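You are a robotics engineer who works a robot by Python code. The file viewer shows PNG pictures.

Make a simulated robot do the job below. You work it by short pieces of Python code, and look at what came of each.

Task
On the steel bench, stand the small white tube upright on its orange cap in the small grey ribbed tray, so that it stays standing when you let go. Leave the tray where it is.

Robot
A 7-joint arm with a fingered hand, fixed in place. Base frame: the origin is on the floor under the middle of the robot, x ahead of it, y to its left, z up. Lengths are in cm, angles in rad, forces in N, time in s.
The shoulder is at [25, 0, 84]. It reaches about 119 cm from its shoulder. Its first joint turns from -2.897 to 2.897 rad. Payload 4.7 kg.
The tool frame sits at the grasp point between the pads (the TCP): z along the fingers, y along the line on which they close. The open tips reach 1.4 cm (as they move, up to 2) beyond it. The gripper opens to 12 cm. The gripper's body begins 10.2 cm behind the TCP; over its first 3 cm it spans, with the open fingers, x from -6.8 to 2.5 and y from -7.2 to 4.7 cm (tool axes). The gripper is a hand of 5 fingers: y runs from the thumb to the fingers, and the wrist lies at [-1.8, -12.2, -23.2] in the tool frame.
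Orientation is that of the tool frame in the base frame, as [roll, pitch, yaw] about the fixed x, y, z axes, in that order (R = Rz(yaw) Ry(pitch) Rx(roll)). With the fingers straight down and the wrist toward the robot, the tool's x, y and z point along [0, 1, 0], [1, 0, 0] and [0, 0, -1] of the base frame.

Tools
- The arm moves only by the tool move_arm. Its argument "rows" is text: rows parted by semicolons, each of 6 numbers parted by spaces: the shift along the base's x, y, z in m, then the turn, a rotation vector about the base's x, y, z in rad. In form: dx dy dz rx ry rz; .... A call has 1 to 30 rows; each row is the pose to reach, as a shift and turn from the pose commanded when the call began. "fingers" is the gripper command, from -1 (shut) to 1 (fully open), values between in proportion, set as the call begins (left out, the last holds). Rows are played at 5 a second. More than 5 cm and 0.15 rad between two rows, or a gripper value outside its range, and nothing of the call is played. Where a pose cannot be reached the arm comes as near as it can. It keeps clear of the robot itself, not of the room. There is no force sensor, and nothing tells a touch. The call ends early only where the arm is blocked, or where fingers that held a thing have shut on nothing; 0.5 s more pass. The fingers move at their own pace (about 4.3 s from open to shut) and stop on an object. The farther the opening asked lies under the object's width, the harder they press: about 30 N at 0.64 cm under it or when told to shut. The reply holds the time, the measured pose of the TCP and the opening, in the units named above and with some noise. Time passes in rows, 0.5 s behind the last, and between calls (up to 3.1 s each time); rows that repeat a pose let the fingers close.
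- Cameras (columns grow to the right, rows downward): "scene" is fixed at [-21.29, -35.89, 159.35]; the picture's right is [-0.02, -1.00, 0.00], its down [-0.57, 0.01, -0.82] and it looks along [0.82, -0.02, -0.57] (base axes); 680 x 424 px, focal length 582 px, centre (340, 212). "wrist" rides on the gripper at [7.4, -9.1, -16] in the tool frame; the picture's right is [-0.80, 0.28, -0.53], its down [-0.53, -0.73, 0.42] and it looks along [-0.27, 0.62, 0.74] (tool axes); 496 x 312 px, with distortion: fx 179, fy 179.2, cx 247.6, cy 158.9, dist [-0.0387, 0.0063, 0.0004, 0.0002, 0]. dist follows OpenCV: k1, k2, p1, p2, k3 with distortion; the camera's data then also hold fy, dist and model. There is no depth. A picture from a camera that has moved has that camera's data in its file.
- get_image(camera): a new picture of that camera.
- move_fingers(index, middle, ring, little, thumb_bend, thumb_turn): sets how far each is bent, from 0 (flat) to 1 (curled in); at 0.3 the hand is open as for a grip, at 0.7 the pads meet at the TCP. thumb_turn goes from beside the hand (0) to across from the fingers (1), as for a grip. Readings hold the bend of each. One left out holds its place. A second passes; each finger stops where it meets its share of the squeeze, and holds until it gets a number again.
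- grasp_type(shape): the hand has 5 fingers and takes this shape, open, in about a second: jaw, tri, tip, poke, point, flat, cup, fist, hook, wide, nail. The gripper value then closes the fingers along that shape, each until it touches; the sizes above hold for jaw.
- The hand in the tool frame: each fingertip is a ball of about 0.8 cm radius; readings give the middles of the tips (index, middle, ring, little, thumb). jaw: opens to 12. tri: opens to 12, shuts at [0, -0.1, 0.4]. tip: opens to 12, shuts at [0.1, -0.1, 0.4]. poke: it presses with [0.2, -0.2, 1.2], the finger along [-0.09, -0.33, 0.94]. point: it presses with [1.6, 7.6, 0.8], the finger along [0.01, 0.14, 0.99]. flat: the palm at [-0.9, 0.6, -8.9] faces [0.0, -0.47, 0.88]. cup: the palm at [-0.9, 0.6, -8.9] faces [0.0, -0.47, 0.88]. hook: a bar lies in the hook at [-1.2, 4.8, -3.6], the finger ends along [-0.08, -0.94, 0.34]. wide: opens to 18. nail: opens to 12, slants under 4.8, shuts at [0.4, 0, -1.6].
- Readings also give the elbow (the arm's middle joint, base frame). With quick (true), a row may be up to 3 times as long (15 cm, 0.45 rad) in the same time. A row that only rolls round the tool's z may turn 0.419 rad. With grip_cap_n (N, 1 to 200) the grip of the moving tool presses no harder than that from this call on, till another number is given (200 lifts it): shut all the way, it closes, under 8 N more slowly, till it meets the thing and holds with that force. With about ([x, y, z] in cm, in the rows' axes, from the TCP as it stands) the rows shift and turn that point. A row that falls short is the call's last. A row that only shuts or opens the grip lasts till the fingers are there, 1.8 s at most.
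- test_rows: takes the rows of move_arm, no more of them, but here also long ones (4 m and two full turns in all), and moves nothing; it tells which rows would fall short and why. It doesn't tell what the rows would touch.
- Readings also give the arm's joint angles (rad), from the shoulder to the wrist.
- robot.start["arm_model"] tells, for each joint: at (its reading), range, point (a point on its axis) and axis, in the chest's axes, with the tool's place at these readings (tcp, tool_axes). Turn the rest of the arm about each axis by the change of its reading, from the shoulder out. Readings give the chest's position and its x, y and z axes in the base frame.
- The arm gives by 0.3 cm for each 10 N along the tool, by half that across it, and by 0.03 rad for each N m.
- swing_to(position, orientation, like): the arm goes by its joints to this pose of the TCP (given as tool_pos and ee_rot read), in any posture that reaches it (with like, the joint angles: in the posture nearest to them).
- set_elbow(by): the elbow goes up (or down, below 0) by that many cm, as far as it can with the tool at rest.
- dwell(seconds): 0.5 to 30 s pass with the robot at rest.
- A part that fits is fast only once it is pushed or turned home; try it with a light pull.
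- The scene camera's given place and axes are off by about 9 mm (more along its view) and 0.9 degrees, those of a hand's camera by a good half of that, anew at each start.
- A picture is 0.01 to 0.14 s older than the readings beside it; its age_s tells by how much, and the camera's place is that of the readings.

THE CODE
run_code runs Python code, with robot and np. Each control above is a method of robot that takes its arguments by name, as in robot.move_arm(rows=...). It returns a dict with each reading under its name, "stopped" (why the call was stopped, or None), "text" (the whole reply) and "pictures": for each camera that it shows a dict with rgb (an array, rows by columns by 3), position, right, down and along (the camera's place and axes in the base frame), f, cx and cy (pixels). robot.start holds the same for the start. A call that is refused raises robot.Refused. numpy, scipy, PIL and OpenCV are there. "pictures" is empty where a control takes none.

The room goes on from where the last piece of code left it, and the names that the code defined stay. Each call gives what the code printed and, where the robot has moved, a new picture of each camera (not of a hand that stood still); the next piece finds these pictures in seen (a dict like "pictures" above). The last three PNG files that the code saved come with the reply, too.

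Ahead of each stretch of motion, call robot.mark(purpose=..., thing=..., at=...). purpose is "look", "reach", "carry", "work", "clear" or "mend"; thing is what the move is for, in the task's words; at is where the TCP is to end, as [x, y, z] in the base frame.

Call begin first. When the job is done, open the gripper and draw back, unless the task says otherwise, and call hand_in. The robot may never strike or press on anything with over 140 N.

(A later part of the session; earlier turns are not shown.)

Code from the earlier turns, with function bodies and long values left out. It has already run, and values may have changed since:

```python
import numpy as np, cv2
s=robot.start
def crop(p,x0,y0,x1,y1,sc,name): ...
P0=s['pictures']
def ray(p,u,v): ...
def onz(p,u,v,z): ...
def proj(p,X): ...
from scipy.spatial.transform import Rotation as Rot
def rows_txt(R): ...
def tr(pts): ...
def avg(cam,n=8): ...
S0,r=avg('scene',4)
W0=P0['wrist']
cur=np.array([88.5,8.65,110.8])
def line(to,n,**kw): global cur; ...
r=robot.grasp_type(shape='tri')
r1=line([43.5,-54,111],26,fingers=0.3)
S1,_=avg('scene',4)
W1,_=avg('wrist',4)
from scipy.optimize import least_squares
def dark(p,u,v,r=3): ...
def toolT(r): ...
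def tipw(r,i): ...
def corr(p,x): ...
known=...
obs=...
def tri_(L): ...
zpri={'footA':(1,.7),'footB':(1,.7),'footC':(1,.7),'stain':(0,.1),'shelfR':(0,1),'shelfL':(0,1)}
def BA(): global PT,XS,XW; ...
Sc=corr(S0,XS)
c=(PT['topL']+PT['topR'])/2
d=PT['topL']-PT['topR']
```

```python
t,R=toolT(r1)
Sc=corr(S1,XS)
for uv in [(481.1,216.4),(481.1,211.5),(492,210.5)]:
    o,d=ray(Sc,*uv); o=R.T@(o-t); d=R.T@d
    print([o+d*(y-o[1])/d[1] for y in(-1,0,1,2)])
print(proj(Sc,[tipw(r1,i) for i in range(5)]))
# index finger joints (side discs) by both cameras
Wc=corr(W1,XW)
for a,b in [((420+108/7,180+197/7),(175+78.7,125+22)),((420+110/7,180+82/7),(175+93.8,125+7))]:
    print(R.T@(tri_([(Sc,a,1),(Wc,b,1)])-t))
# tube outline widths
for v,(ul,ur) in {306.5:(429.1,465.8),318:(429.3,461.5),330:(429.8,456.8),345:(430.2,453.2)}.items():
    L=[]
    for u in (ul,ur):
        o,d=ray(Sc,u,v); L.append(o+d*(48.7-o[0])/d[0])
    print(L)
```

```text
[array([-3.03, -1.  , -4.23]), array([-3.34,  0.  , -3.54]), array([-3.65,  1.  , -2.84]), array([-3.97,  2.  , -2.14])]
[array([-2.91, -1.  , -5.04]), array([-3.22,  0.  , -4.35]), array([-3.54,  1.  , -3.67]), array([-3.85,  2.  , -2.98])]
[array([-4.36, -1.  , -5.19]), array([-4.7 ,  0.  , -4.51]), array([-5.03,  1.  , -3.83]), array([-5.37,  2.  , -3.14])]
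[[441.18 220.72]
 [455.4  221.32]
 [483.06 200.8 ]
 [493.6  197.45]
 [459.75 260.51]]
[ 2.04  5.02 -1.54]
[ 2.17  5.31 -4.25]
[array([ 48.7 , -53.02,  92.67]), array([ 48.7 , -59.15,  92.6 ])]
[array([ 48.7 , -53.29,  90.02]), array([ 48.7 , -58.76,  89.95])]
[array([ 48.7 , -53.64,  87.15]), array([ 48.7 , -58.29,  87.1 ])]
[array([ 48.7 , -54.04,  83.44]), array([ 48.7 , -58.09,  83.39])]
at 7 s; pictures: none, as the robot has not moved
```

```python
robot.mark(purpose='reach',thing='small white tube',at=[48.7,-56.1,88.3])
r=robot.move_fingers(ring=0.35,little=0.35); print(r['text'])
r2=line([48.75,-56.05,96.0],8,grip_cap_n=10)
S2,_=avg('scene',4); W2,rr=avg('wrist',4)
print(W2['position'])
crop(W2,175,125,295,265,10,'a.png'); crop(S2,400,220,520,380,8,'b.png'); crop(W2,0,0,496,312,3,'c.png')
```

```text
t: 8.2
tool_pos: [43.47, -54.15, 111.05]
ee_rot: [-3.14, -0.001, 1.571]
finger_gap: 8.1
shape: fingers
bend: [0.44, 0.44, 0.77, 0.79, 0.43, 0.99]
fingertips: [[1.02, 4.66, 0.46], [-1.1, 4.64, 0.57], [-3.14, 0.81, -3.07], [-4.54, 0.4, -4.47], [0.01, -4.73, 0.39]]
joint angles: [1.461, 0.091, 0.188, 1.306, 0.642, 1.494, -1.491]
elbow: [26.38, -12.95, 130.37]
chest position: [25.0, 0.06, 83.97]
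chest axes: [[1.0, 0.0, -0.0001], [0.0, 1.0, 0.0001], [0.0001, -0.0001, 1.0]]
t: 10.5
tool_pos: [48.66, -56.24, 96.09]
ee_rot: [-3.14, -0.001, 1.571]
finger_gap: 8.11
shape: fingers
bend: [0.44, 0.44, 0.6, 0.74, 0.45, 0.99]
fingertips: [[1.02, 4.66, 0.46], [-1.1, 4.64, 0.57], [-3.27, 3.34, -1.32], [-4.62, 1.07, -3.29], [0.03, -4.86, 0.42]]
joint angles: [1.375, 0.103, 0.333, 1.449, 0.684, 1.206, -1.611]
elbow: [28.16, -16.52, 129.06]
joints allow a turn about the tool's z of: [4.014, -1.571]
chest position: [25.0, 0.06, 83.97]
chest axes: [[1.0, 0.0, -0.0001], [0.0, 1.0, 0.0001], [0.0001, -0.0001, 1.0]]
[ 39.81 -48.62 111.97]
at 10 s; pictures: scene, wrist, a.png, b.png, c.png
```

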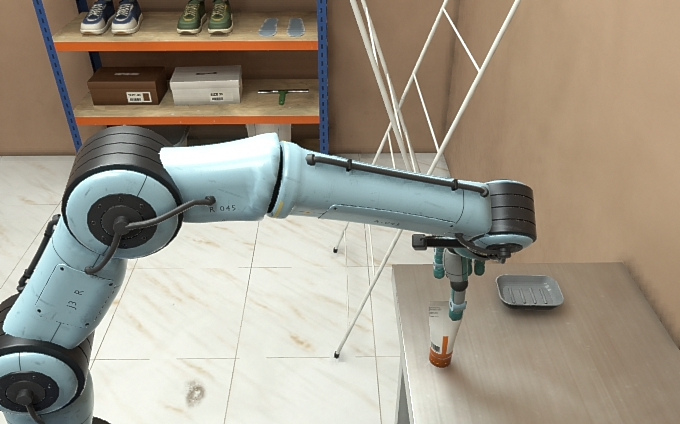

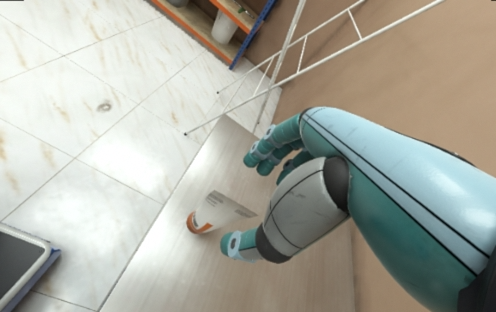

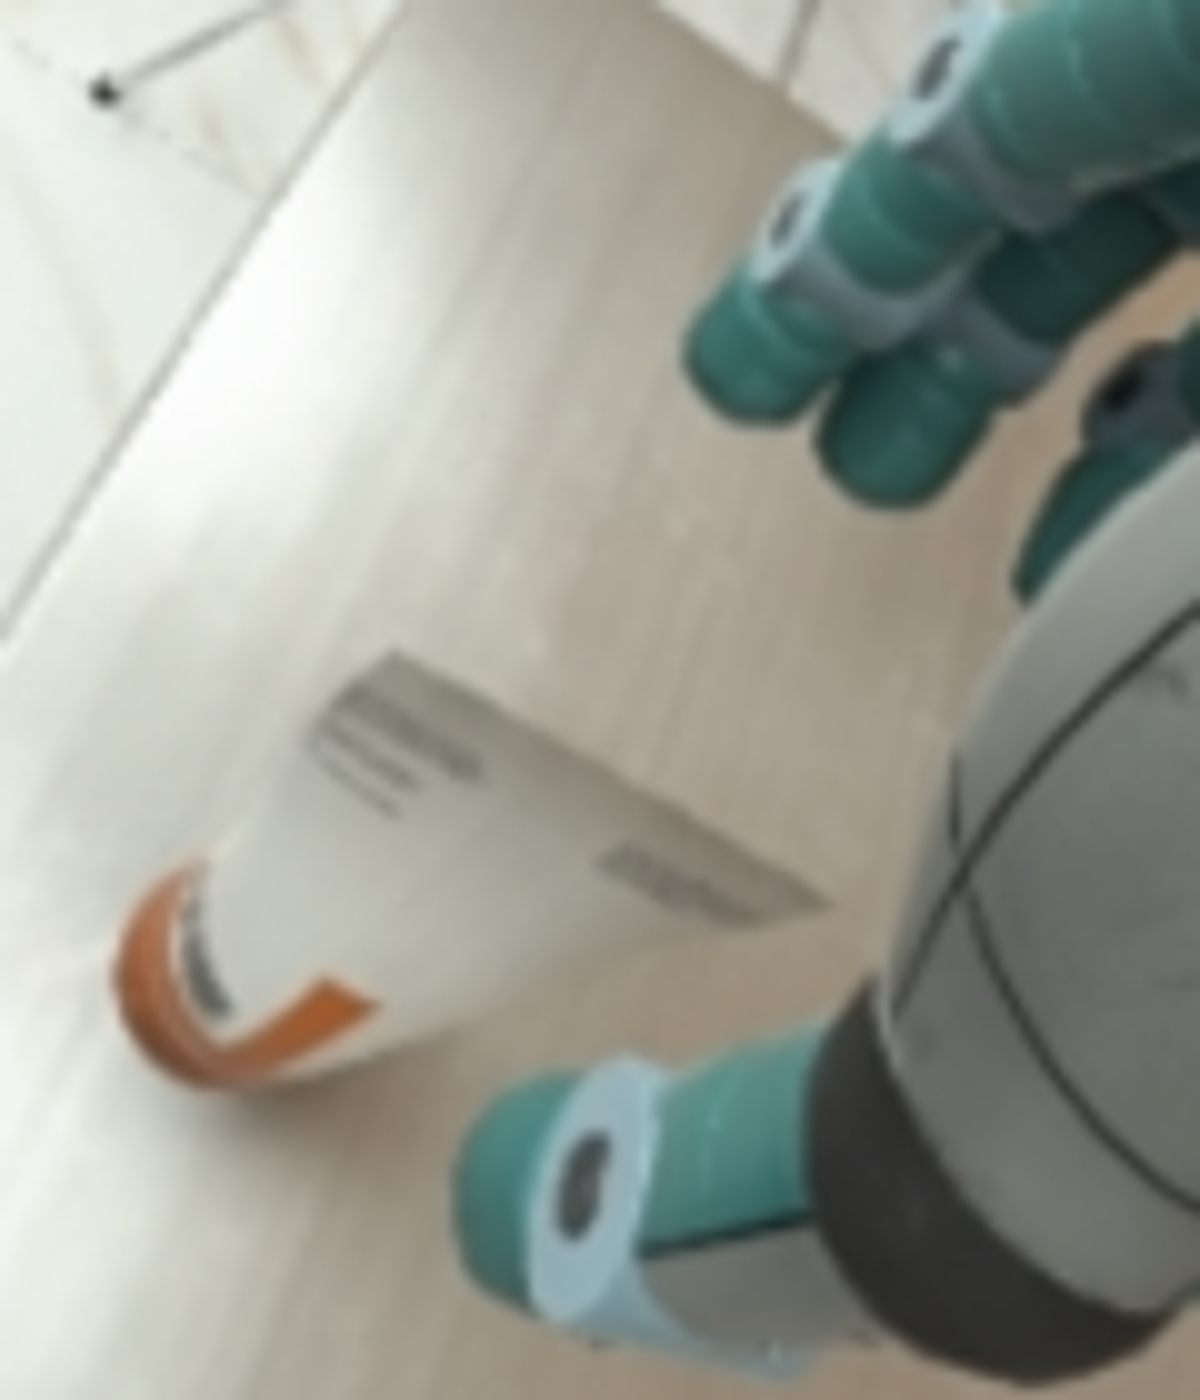

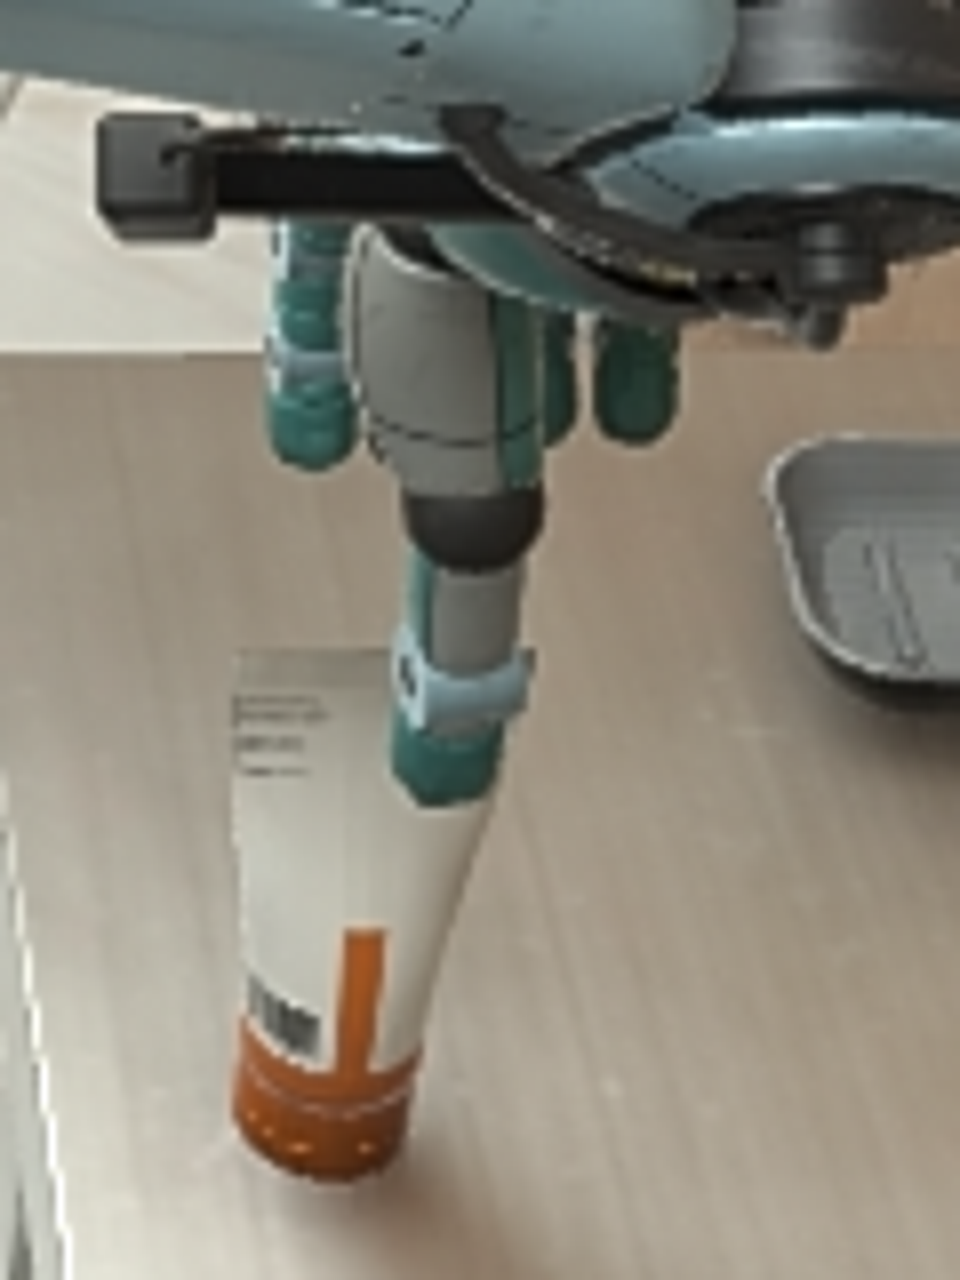

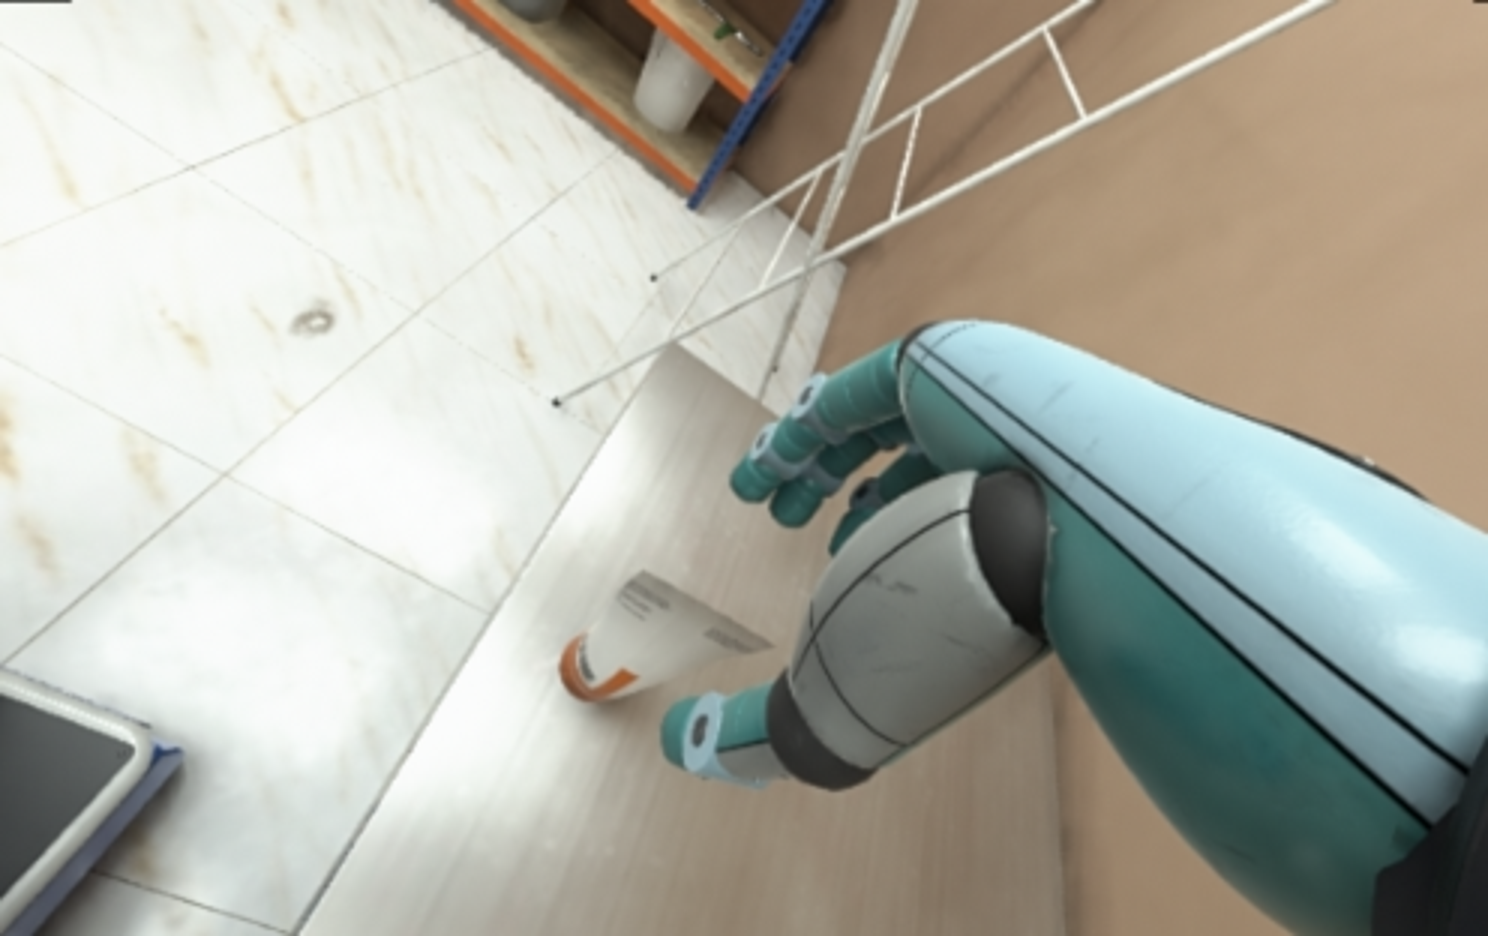

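```python
known+=[(S2,tipw(r2,0),(400+312/8,220+429/8),1.0),(S2,tipw(r2,4),(400+445/8,220+754/8),1.2),(S2,tipw(r2,3),(400+636/8,220+403/8),1.2)]
obs['topL'].append((W2,(214.4,189.6),.5)); obs['topR'].append((W2,(259.0,215.3),.6))
obs['stripe'].append((W2,(210.6,223.6),.5)); obs['bench'].append((W2,(224.3,114.3),.7))
obs['footA'].append((W2,dark(W2,185.4,134.2),.4)); obs['footB'].append((W2,dark(W2,218,92.5),.4)); obs['stain'].append((W2,dark(W2,104.5,107,9),.8)); obs['shelfR'].append((W2,(231,69.3),.8))
BA()
Sc=corr(S0,XS)
c=(PT['topL']+PT['topR'])/2; d=PT['topL']-PT['topR']; print(c,d,np.degrees(np.arctan2(-d[0],d[1])))
for z in np.arange(78.5,81,.5): print(z,onz(Sc,440.2,359.8,z),onz(Sc,441.5,367.8,z),onz(Sc,527.2,296,z+.6))
for W,r in((W0,s),(W1,r1),(W2,r2)):
    t,R=toolT(r); print(R.T@(W['position']-t), R.T@W['along']*100,R.T@W['right']*100)
```

```text
scene [ 1.01 -0.68 -1.38] [ 0.25 -0.16 -0.23] wrist [-0.09  0.08  0.48] [-0.23  0.23 -0.49] cost 17.990046360578987 77
footA [119.52 -38.24   0.58] [0.43 0.33 0.42]
footB [179.31 -38.41   0.66] [0.7  0.43 0.51]
footC [179.25 -86.55   0.98] [1.17 0.61 0.7 ]
stain [104.53   9.16  -0.  ] [0.41 0.4  0.1 ]
shelfR [226.18 -33.7   -0.39] [1.51 0.6  0.87]
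shelfL [225.21  82.4   -0.15] [1.51 0.93 0.9 ]
bench [ 75.92 -50.12  78.74] [1.03 0.17 0.94]
topL [ 48.67 -52.96  93.63] [0.16 0.09 0.23]
topR [ 48.69 -59.23  93.63] [0.16 0.13 0.23]
stripe [ 47.18 -56.11  86.98] [0.16 0.11 0.28]
[ 1.69 -1.13 -1.38  0.44 -0.28 -0.4  -0.27  0.22  0.96 -0.66  0.66 -1.43
 -0.3  -0.27 -0.13 -0.02 -0.14  0.27 -0.33 -0.13  0.37  0.43  0.32  0.13
 -0.55 -1.54 -0.32  1.08 -0.36  2.06  0.35 -0.61  0.41 -0.46 -0.33 -0.17
 -0.12 -0.52 -0.39 -0.98  0.63  0.31 -0.1  -0.72  0.58  0.06 -0.41  0.06
  0.55  0.26 -0.12  0.44  0.3  -0.46 -0.6  -0.26  0.32  0.66  0.13 -0.
  0.53  0.16 -0.91 -0.49 -0.14 -0.15  0.07  0.48 -0.03 -0.03  0.05  0.45
 -0.21 -0.22  0.39 -0.19 -0.17 -0.    0.14 -0.8  -0.01  0.54 -0.4   0.65
 -0.46 -0.39 -0.39  0.34 -0.39 -0.24  0.02 -0.5   0.17 -0.15  0.33  0.85
  0.23  0.29  0.14 -1.46  0.34  0.03 -0.94 -0.21  0.37 -0.03  0.06 -0.06
 -0.04  0.75 -0.06 -0.42 -0.34  0.15 -0.27 -0.36  0.47  0.29 -0.01]
[ 48.68 -56.09  93.63] [-0.01  6.27 -0.  ] 0.12248684291791921
78.5 [ 49.42 -56.4   78.5 ] [ 47.58 -56.34  78.5 ] [ 65.35 -76.67  79.1 ]
79.0 [ 48.99 -56.28  79.  ] [ 47.16 -56.23  79.  ] [ 64.81 -76.42  79.6 ]
79.5 [ 48.55 -56.17  79.5 ] [ 46.73 -56.11  79.5 ] [ 64.28 -76.18  80.1 ]
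80.0 [ 48.12 -56.05  80.  ] [ 46.31 -55.99  80.  ] [ 63.74 -75.93  80.6 ]
80.5 [ 47.68 -55.93  80.5 ] [ 45.89 -55.87  80.5 ] [ 63.21 -75.69  81.1 ]
[  7.45  -9.11 -15.95] [-26.7   62.12  73.67] [-80.33  27.89 -52.62]
[  7.5   -8.98 -16.01] [-26.64  62.25  73.58] [-80.37  27.79 -52.6 ]
[  7.64  -8.87 -15.86] [-26.67  62.    73.78] [-80.42  27.87 -52.49]
at 10 s; pictures: none, as the robot has not moved
```

```python
robot.mark(purpose='reach',thing='small white tube',at=[48.7,-56.05,88.1])
r3=line([48.7,-56.03,88.1],6)
r3=robot.move_fingers(index=0.57,middle=0.57,thumb_bend=0.57); print(r3['text'])
S3,_=avg('scene',4); W3,rr=avg('wrist',4)
print(W3['position'])
crop(W3,185,135,305,265,10,'a.png'); crop(S3,400,250,520,390,8,'b.png')
```

```text
t: 12.4
tool_pos: [48.67, -55.98, 88.11]
ee_rot: [-3.14, -0.001, 1.571]
finger_gap: 8.12
shape: fingers
bend: [0.44, 0.44, 0.52, 0.72, 0.45, 0.99]
fingertips: [[1.02, 4.66, 0.46], [-1.1, 4.64, 0.57], [-3.2, 4.03, -0.78], [-4.51, 1.56, -2.76], [0.03, -4.86, 0.42]]
joint angles: [1.374, 0.108, 0.417, 1.518, 0.731, 1.084, -1.723]
elbow: [28.59, -18.29, 127.27]
joints allow a turn about the tool's z of: [1.047, -1.745]
chest position: [25.0, 0.06, 83.97]
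chest axes: [[1.0, 0.0, -0.0001], [0.0, 1.0, 0.0001], [0.0001, -0.0001, 1.0]]
t: 13.9
tool_pos: [48.67, -55.98, 88.11]
ee_rot: [-3.14, -0.001, 1.571]
finger_gap: 4.57
shape: fingers
bend: [0.56, 0.56, 0.45, 0.68, 0.56, 1.0]
fingertips: [[0.68, 2.91, 0.51], [-1.25, 2.95, 0.58], [-3.22, 4.8, -0.36], [-4.58, 2.07, -2.23], [0.11, -3.08, 0.36]]
joint angles: [1.374, 0.108, 0.417, 1.518, 0.731, 1.084, -1.723]
elbow: [28.59, -18.29, 127.27]
chest position: [25.0, 0.06, 83.97]
chest axes: [[1.0, 0.0, -0.0001], [0.0, 1.0, 0.0001], [0.0001, -0.0001, 1.0]]
[ 39.81 -48.45 104.2 ]
at 14 s; pictures: scene, wrist, a.png, b.png
```

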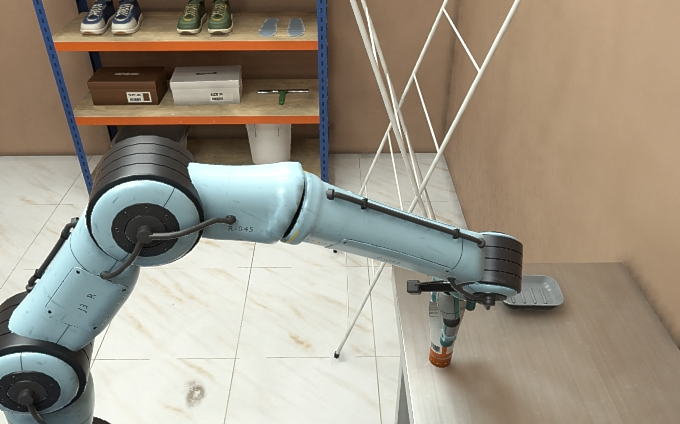

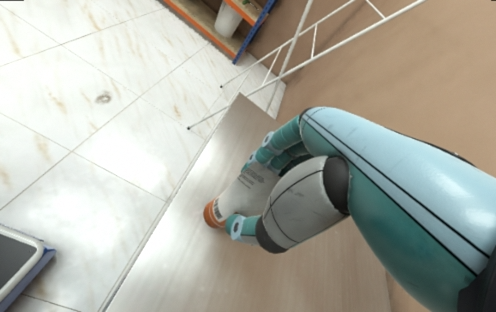

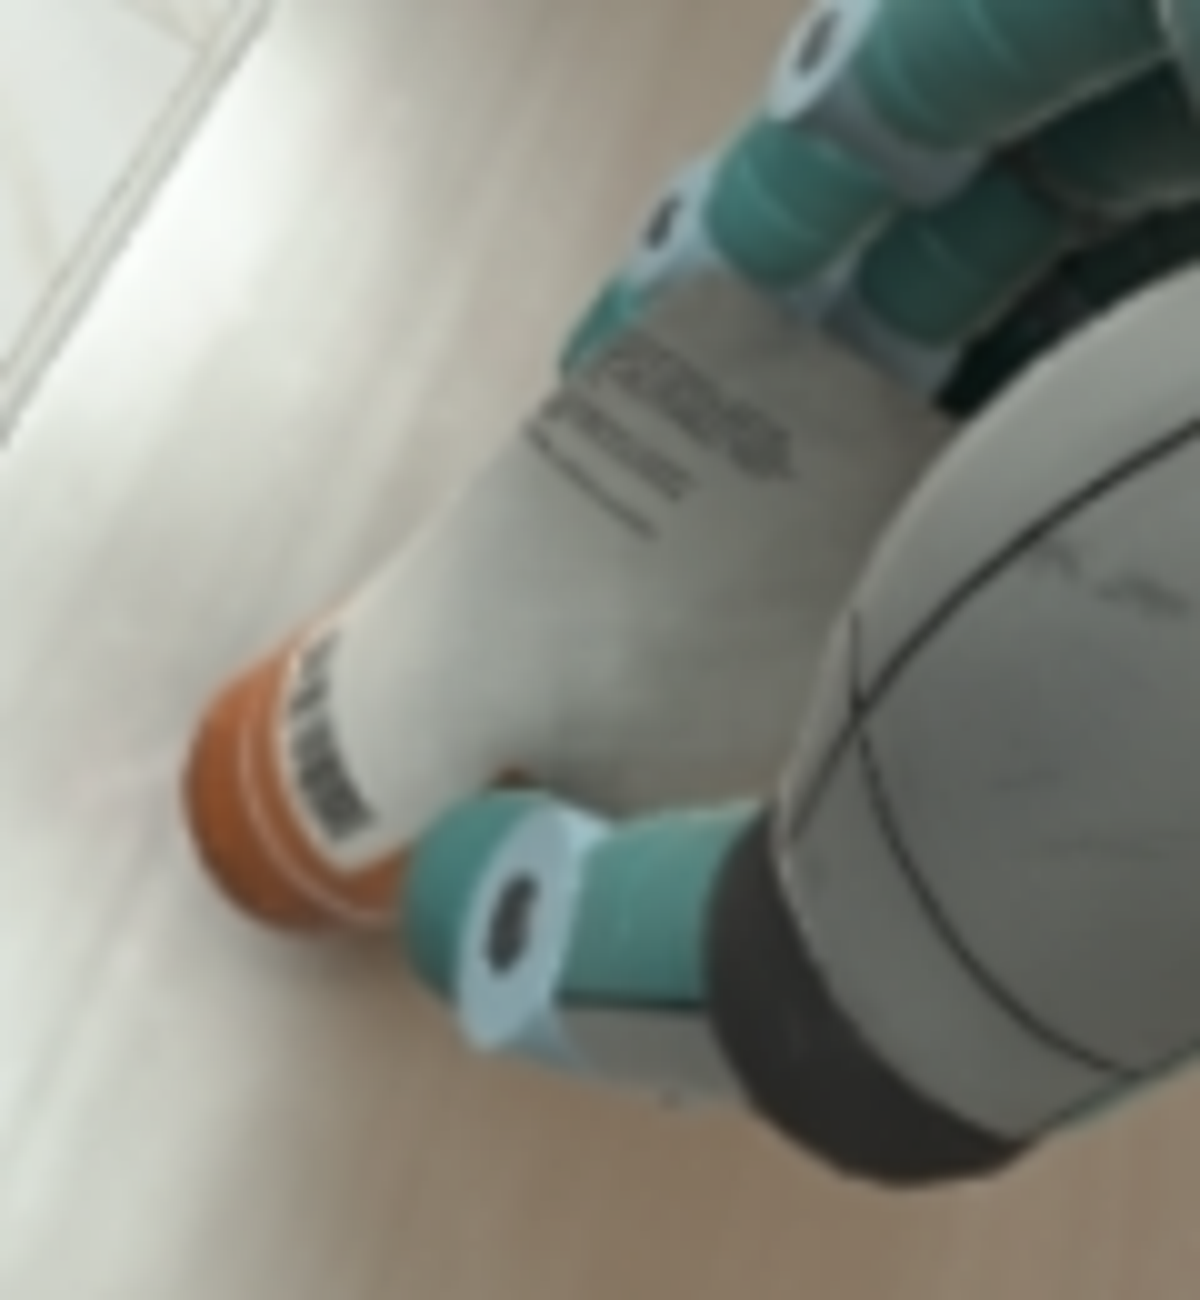

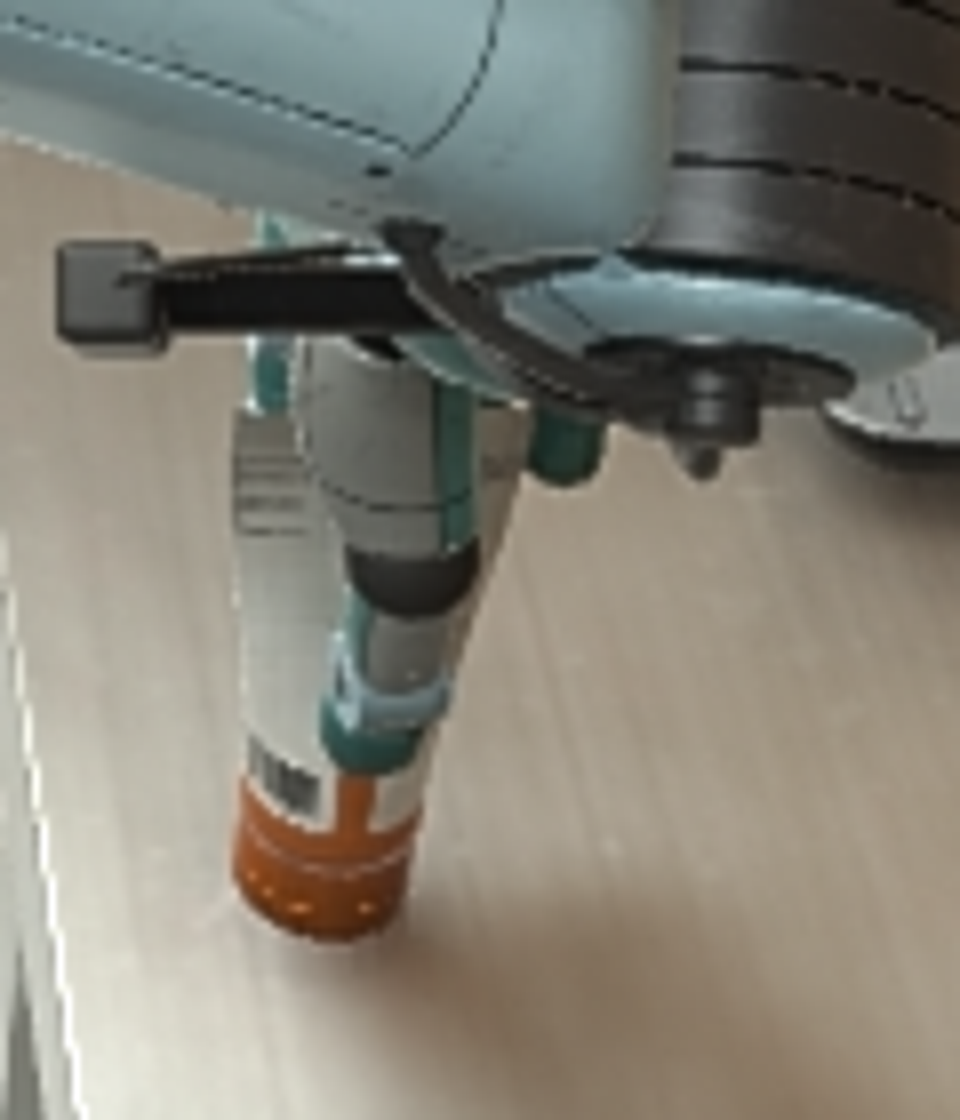

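```python
r4=robot.move_fingers(index=0.7,middle=0.7,thumb_bend=0.7); print(r4['text'])
S4,_=avg('scene',4); W4,rr=avg('wrist',4)
print(W4['position'])
crop(W4,185,135,305,265,10,'a.png'); crop(S4,400,250,520,390,8,'b.png')
```

```text
t: 15.4
tool_pos: [48.8, -56.06, 88.17]
ee_rot: [3.142, 0.001, 1.571]
finger_gap: 2.34
shape: fingers
bend: [0.56, 0.56, 0.38, 0.61, 0.69, 1.0]
fingertips: [[0.86, 2.57, 0.87], [-1.41, 2.45, 0.89], [-3.15, 5.68, 0.01], [-4.64, 2.84, -1.84], [0.29, -1.19, 0.44]]
joint angles: [1.375, 0.106, 0.415, 1.518, 0.733, 1.086, -1.724]
elbow: [28.59, -18.29, 127.27]
chest position: [24.99, 0.06, 83.97]
chest axes: [[1.0, 0.0, 0.0], [0.0, 1.0, 0.0001], [0.0, -0.0001, 1.0]]
[ 39.73 -48.56 104.11]
at 15 s; pictures: scene, wrist, a.png, b.png
```

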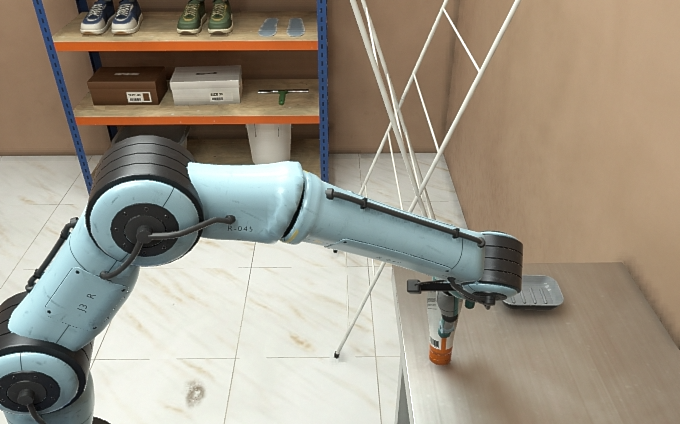

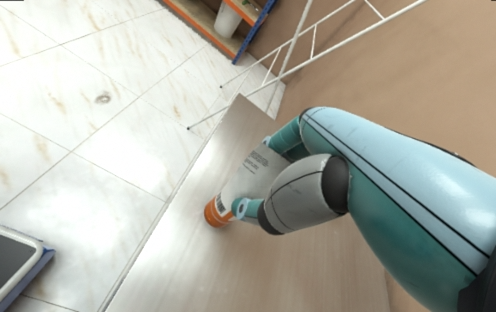

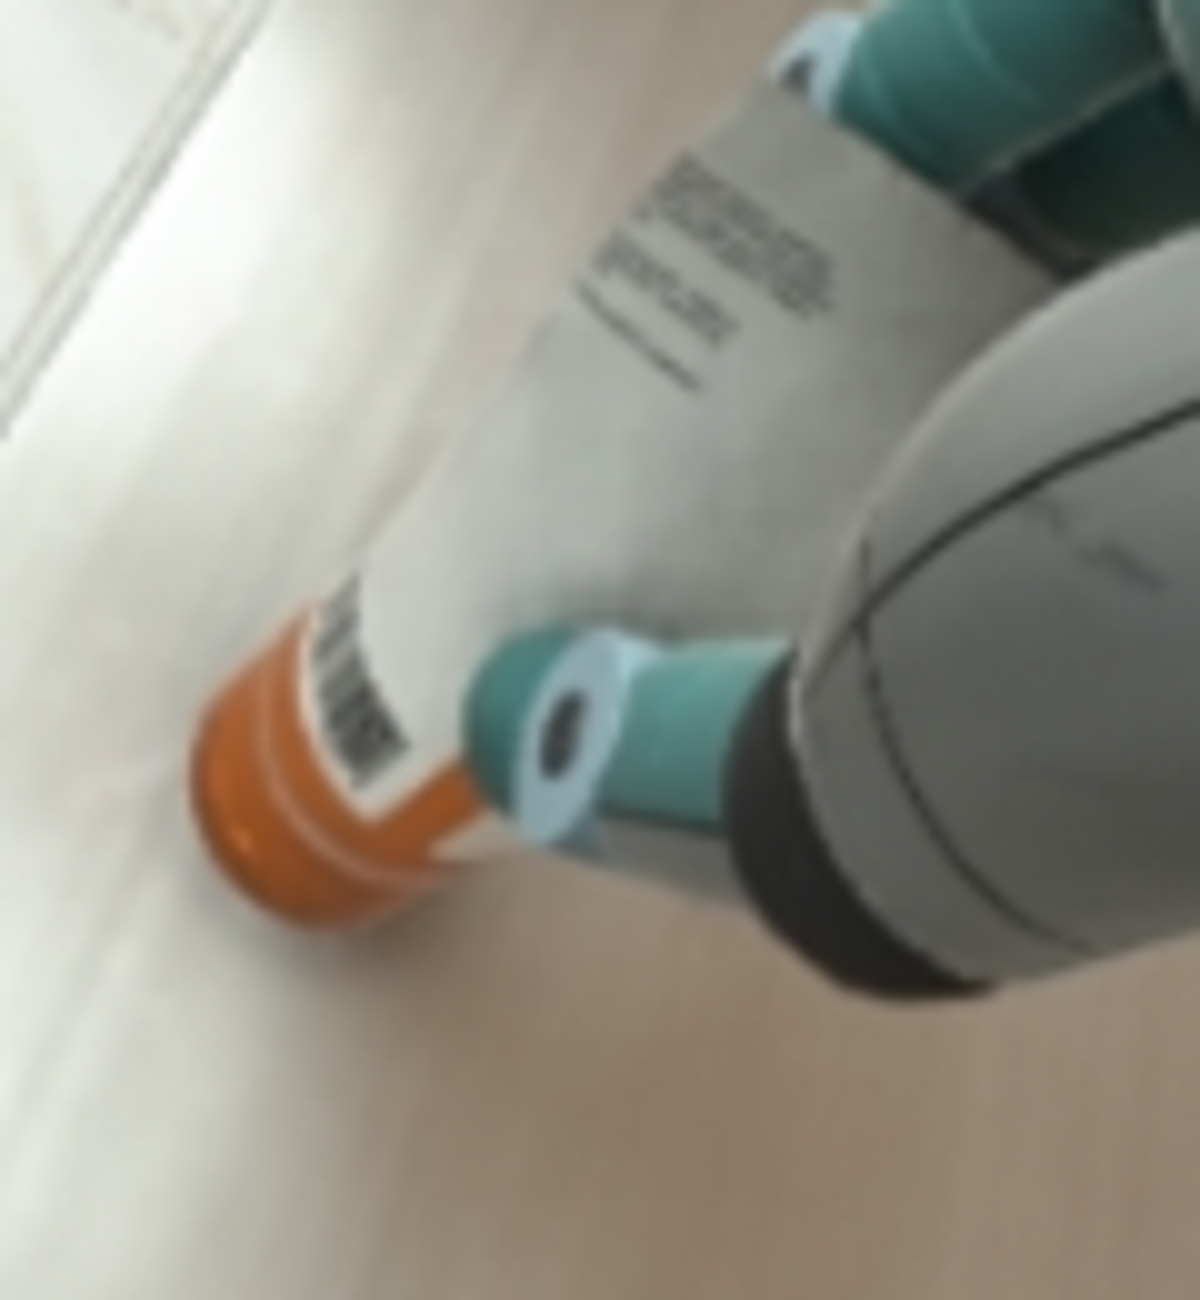

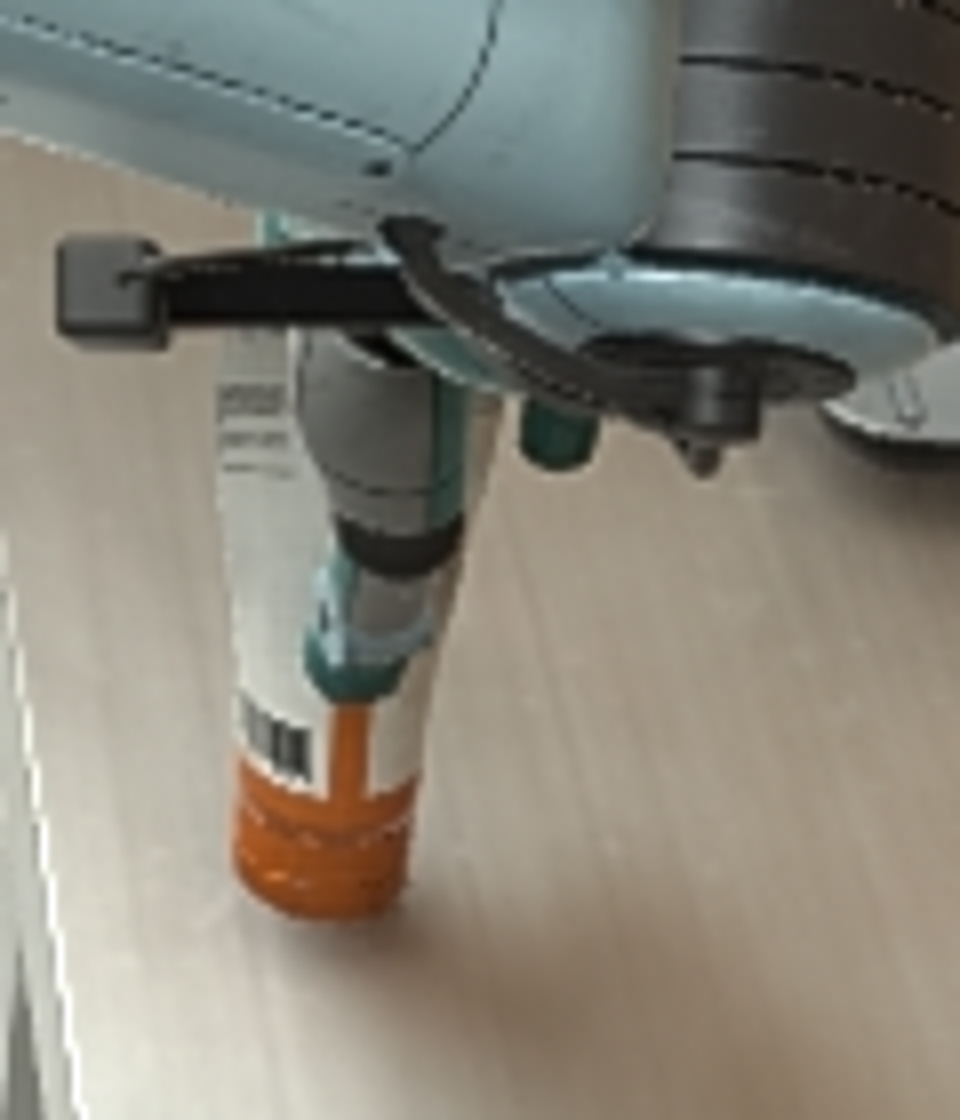

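```python
w2=lambda x,y:(175+x/10,125+y/10); w3=lambda x,y:(185+x/10,135+y/10); s0=lambda x,y:(410+x/10,290+y/10); s3=lambda x,y:(400+x/8,250+y/8)
obs['topL'].append((W3,w3(725,265),.8))
obs['l4r']=[(W2,w2(402,817),.6),(W3,w3(655,537),.8),(S0,s0(288,265),.6)]
obs['l4l']=[(W3,w3(527,430),.8),(S0,s0(203,264),.6)]
obs['l2r']=[(W2,w2(487,783),.6),(W3,w3(795,478),.8),(S0,s0(312,195),.6)]
obs['wc']=[(W2,w2(222,1043),.5),(W3,w3(352,872),.6),(S0,s0(320,642),.5)]
obs['bt']=[(W2,w2(235,1010),.5),(W3,w3(375,822),.6),(S0,s0(300,570),.5)]
obs['bb']=[(W3,w3(335,843),.6),(S0,s0(297,620),.5)]
obs['bench'].append((W3,(239.5,93),1.0))
obs['footA'].append((W3,dark(W3,188.5,128),.4)); obs['footB'].append((W3,dark(W3,221.5,86.5),.4))
known+=[(S3,tipw(r3,4),s3(372,724),1.2),(S4,tipw(r4,4),s3(356,653),1.2),(S3,tipw(r3,3),s3(562,450),1.2)]
BA()
c=(PT['topL']+PT['topR'])/2
Sc=corr(S0,XS)
o,d=ray(Sc,440.2,359.8); base0=o+d*(c[0]-o[0])/d[0]; print(c,base0)
base0=np.array([c[0],(c[1]+base0[1])/2,base0[2]])
TM={n:PT[n]-base0 for n in ['topL','topR','stripe','l4r','l4l','l2r','wc','bt','bb']}
def CC(p): return corr(p,XW if 'dist' in p else XS)
def tubepose(L,x0):
    def res(x):
        R=Rot.from_rotvec(x[3:]).as_matrix()
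        return np.concatenate([proj(CC(p),x[:3]+R@TM[n])[0]-uv for p,n,uv in L])
    f=least_squares(res,np.r_[x0,0,0,0]); sd=.5*np.sqrt(np.diag(np.linalg.inv(f.jac.T@f.jac)))
    print('base',f.x[:3],'rot deg',np.degrees(f.x[3:]),'sd',sd[:3],np.degrees(sd[3:]),'rms',f.fun.std()); return f.x
T3=tubepose([(p,n,uv) for n in TM for p,uv,_ in obs[n] if p is W3 or p is S0],base0)
T4=tubepose([(W4,'topL',w3(775,78)),(W4,'l4r',w3(700,388)),(W4,'l4l',w3(578,290)),(W4,'l2r',w3(835,310)),(W4,'wc',w3(372,825)),(W4,'bt',w3(412,745)),(W4,'bb',w3(360,787)),
 (S4,'l4r',s3(293,470)),(S4,'l4l',s3(223,468)),(S4,'wc',s3(327,799)),(S4,'bt',s3(312,729)),(S4,'bb',s3(311,779))],base0)
Sav=dict(S0); Sav['rgb']=(S0['rgb']+S1['rgb']+S2['rgb'])/3
crop(Sav,490,268,570,316,16,'a.png')
```

```text
scene [ 1.04 -0.65 -1.23] [ 0.29 -0.18 -0.24] wrist [-0.11  0.16  0.57] [-0.13  0.25 -0.54] cost 23.62821525483235 105
footA [119.71 -38.23   0.56] [0.4  0.29 0.4 ]
footB [179.5  -38.32   0.67] [0.66 0.39 0.49]
footC [179.5  -86.47   0.98] [1.13 0.57 0.7 ]
stain [104.65   9.14   0.  ] [0.39 0.37 0.1 ]
shelfR [226.44 -33.59  -0.36] [1.49 0.57 0.86]
shelfL [225.31  82.51  -0.09] [1.5 0.9 0.9]
bench [ 75.85 -50.09  78.86] [0.82 0.14 0.71]
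topL [ 48.55 -52.95  93.87] [0.15 0.08 0.18]
topR [ 48.56 -59.11  93.87] [0.15 0.11 0.18]
stripe [ 47.15 -56.08  87.12] [0.16 0.1  0.25]
l4r [ 48.12 -54.65  90.79] [0.18 0.11 0.26]
l4l [ 48.81 -53.38  90.13] [0.34 0.16 0.44]
l2r [ 48.41 -55.02  92.23] [0.18 0.11 0.24]
wc [ 46.66 -55.72  83.24] [0.15 0.1  0.25]
bt [ 46.73 -55.22  84.94] [0.15 0.1  0.25]
bb [ 46.77 -55.32  83.65] [0.17 0.11 0.28]
[ 1.73 -1.08 -1.23  0.5  -0.32 -0.41 -0.32  0.45  1.14 -0.38  0.73 -1.56
 -0.36 -0.23 -0.18  0.03 -0.18  0.31 -0.36 -0.1   0.24  0.47  0.6   0.29
 -0.28 -1.35 -0.24  0.75 -0.24  1.8   0.33 -0.62  0.52 -0.8  -0.2  -0.45
  0.06 -0.76 -0.44 -0.92  0.9   0.59  0.15 -0.42  0.87  0.3  -0.07  0.
 -0.56  0.06 -0.01  0.83 -0.17  0.06  0.38  0.3  -0.08  0.39  0.39 -0.59
 -0.25 -0.08 -0.63 -0.28  0.35  0.47  0.17 -0.05  0.6   0.14 -0.87  0.29
 -0.14 -0.47 -0.13 -0.18  0.01  0.53 -0.03  0.06  0.12  0.32 -0.17 -0.19
  0.34 -0.13 -0.27  0.    0.12 -0.85 -0.08  0.54 -0.39  0.71 -0.45 -0.34
 -0.36  0.28 -0.37 -0.26 -0.   -0.4   0.23 -0.09  0.55  1.01  0.1   0.18
  0.11 -1.84  0.03  0.15  1.18 -0.41 -1.05  0.12  0.81 -0.04 -1.22 -0.25
 -0.1  -0.41 -0.47  0.91  0.24 -0.28  0.06  0.05 -0.56 -0.34  0.34  0.15
  0.15 -0.1   0.18  0.18 -0.42  0.18  0.4   0.02 -0.45  0.3   0.08 -0.16
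 -0.48  0.45  0.21 -0.69  1.14  0.26 -0.86  0.08 -0.44 -0.16  0.41  0.02
 -0.06  0.17 -0.47  0.06  0.17  0.04 -0.19  0.08  0.14]
[ 48.55 -56.03  93.87] [ 48.55 -56.11  79.62]
base [ 48.56 -56.06  79.59] rot deg [0.14 0.14 0.32] sd [0.05 0.07 0.09] [0.36 0.41 1.11] rms 0.26995987274917876
base [ 48.56 -55.97  80.12] rot deg [-0.21  6.68  0.11] sd [0.06 0.11 0.11] [0.59 0.64 1.95] rms 0.499903283482525
at 15 s; pictures: a.png
```

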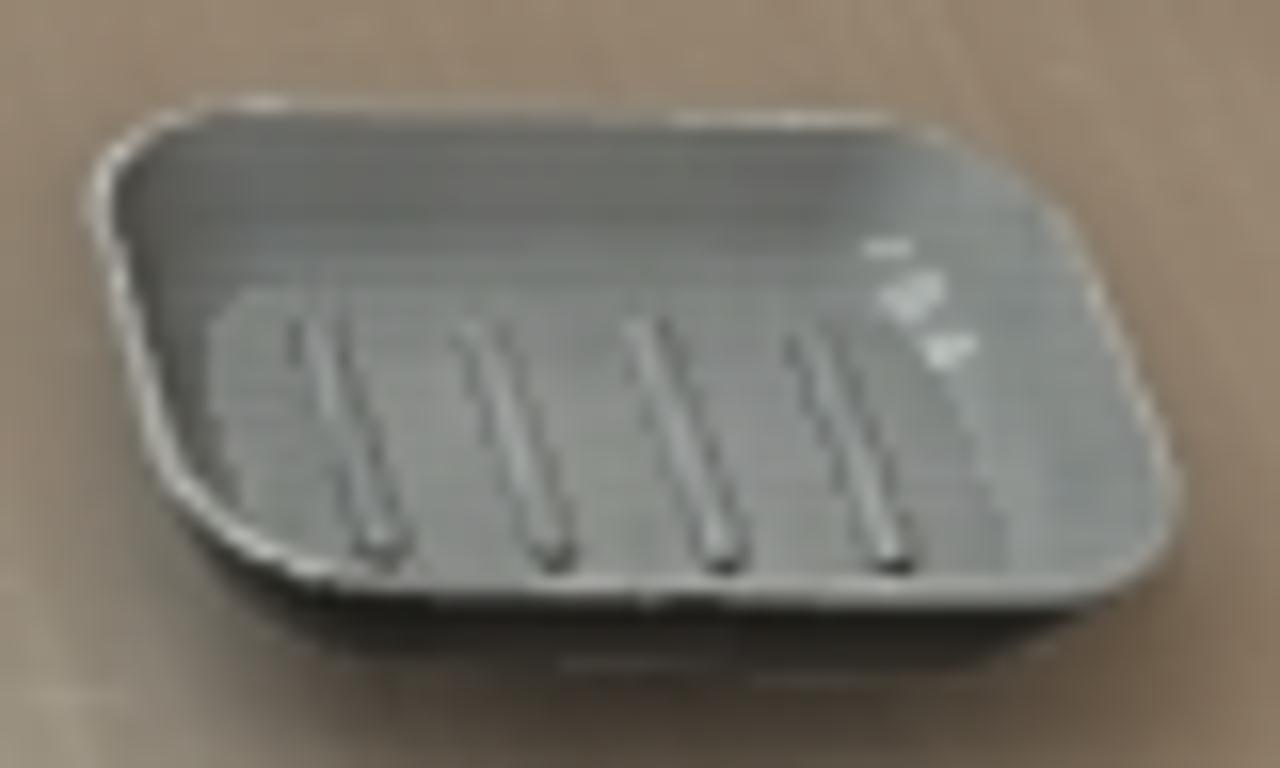

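```python
curR=Rot.identity()
def go(to,rv,n,via=None,**kw):
    global cur,curR
    to=np.array(to,float); t=np.arange(1,n+1)/n; w=(1-np.cos(np.pi*t))/2; rv=np.array(rv,float)
    v=(cur+to)/2 if via is None else np.array(via,float)
    R=[list((2*k*(1-k)*(v-cur)+k*k*(to-cur))/100)+list(rv*k) for k in w]
    r=robot.move_arm(rows=rows_txt(R),**kw); cur=to; curR=Rot.from_rotvec(rv)*curR; print(r['text']); return r
print(onz(Sc,527.35,295.55,80.3))
robot.mark(purpose='carry',thing='small white tube',at=[63.1,-76.0,88.4])
r5=go([48.7,-56.03,93.3],[0,np.radians(-6.5),0],6)
S5,_=avg('scene',4); W5,rr=avg('wrist',4)
crop(W5,185,135,305,265,10,'a.png'); crop(S5,400,230,520,370,8,'b.png')
```

```text
[ 64.3  -76.09  80.3 ]
t: 17.0
tool_pos: [48.75, -56.03, 93.29]
ee_rot: [3.034, 0.001, 1.571]
finger_gap: 2.34
shape: fingers
bend: [0.56, 0.56, 0.37, 0.6, 0.69, 1.0]
fingertips: [[0.86, 2.57, 0.87], [-1.44, 2.59, 0.92], [-3.12, 5.78, 0.01], [-4.61, 2.87, -1.77], [0.29, -1.19, 0.44]]
joint angles: [1.417, 0.084, 0.393, 1.497, 0.824, 1.18, -1.752]
elbow: [27.59, -16.71, 127.96]
joints allow a turn about the tool's z of: [1.047, -1.745]
chest position: [25.0, 0.06, 83.97]
chest axes: [[1.0, 0.0, -0.0001], [0.0, 1.0, 0.0001], [0.0001, -0.0001, 1.0]]
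at 17 s; pictures: scene, wrist, a.png, b.png
```

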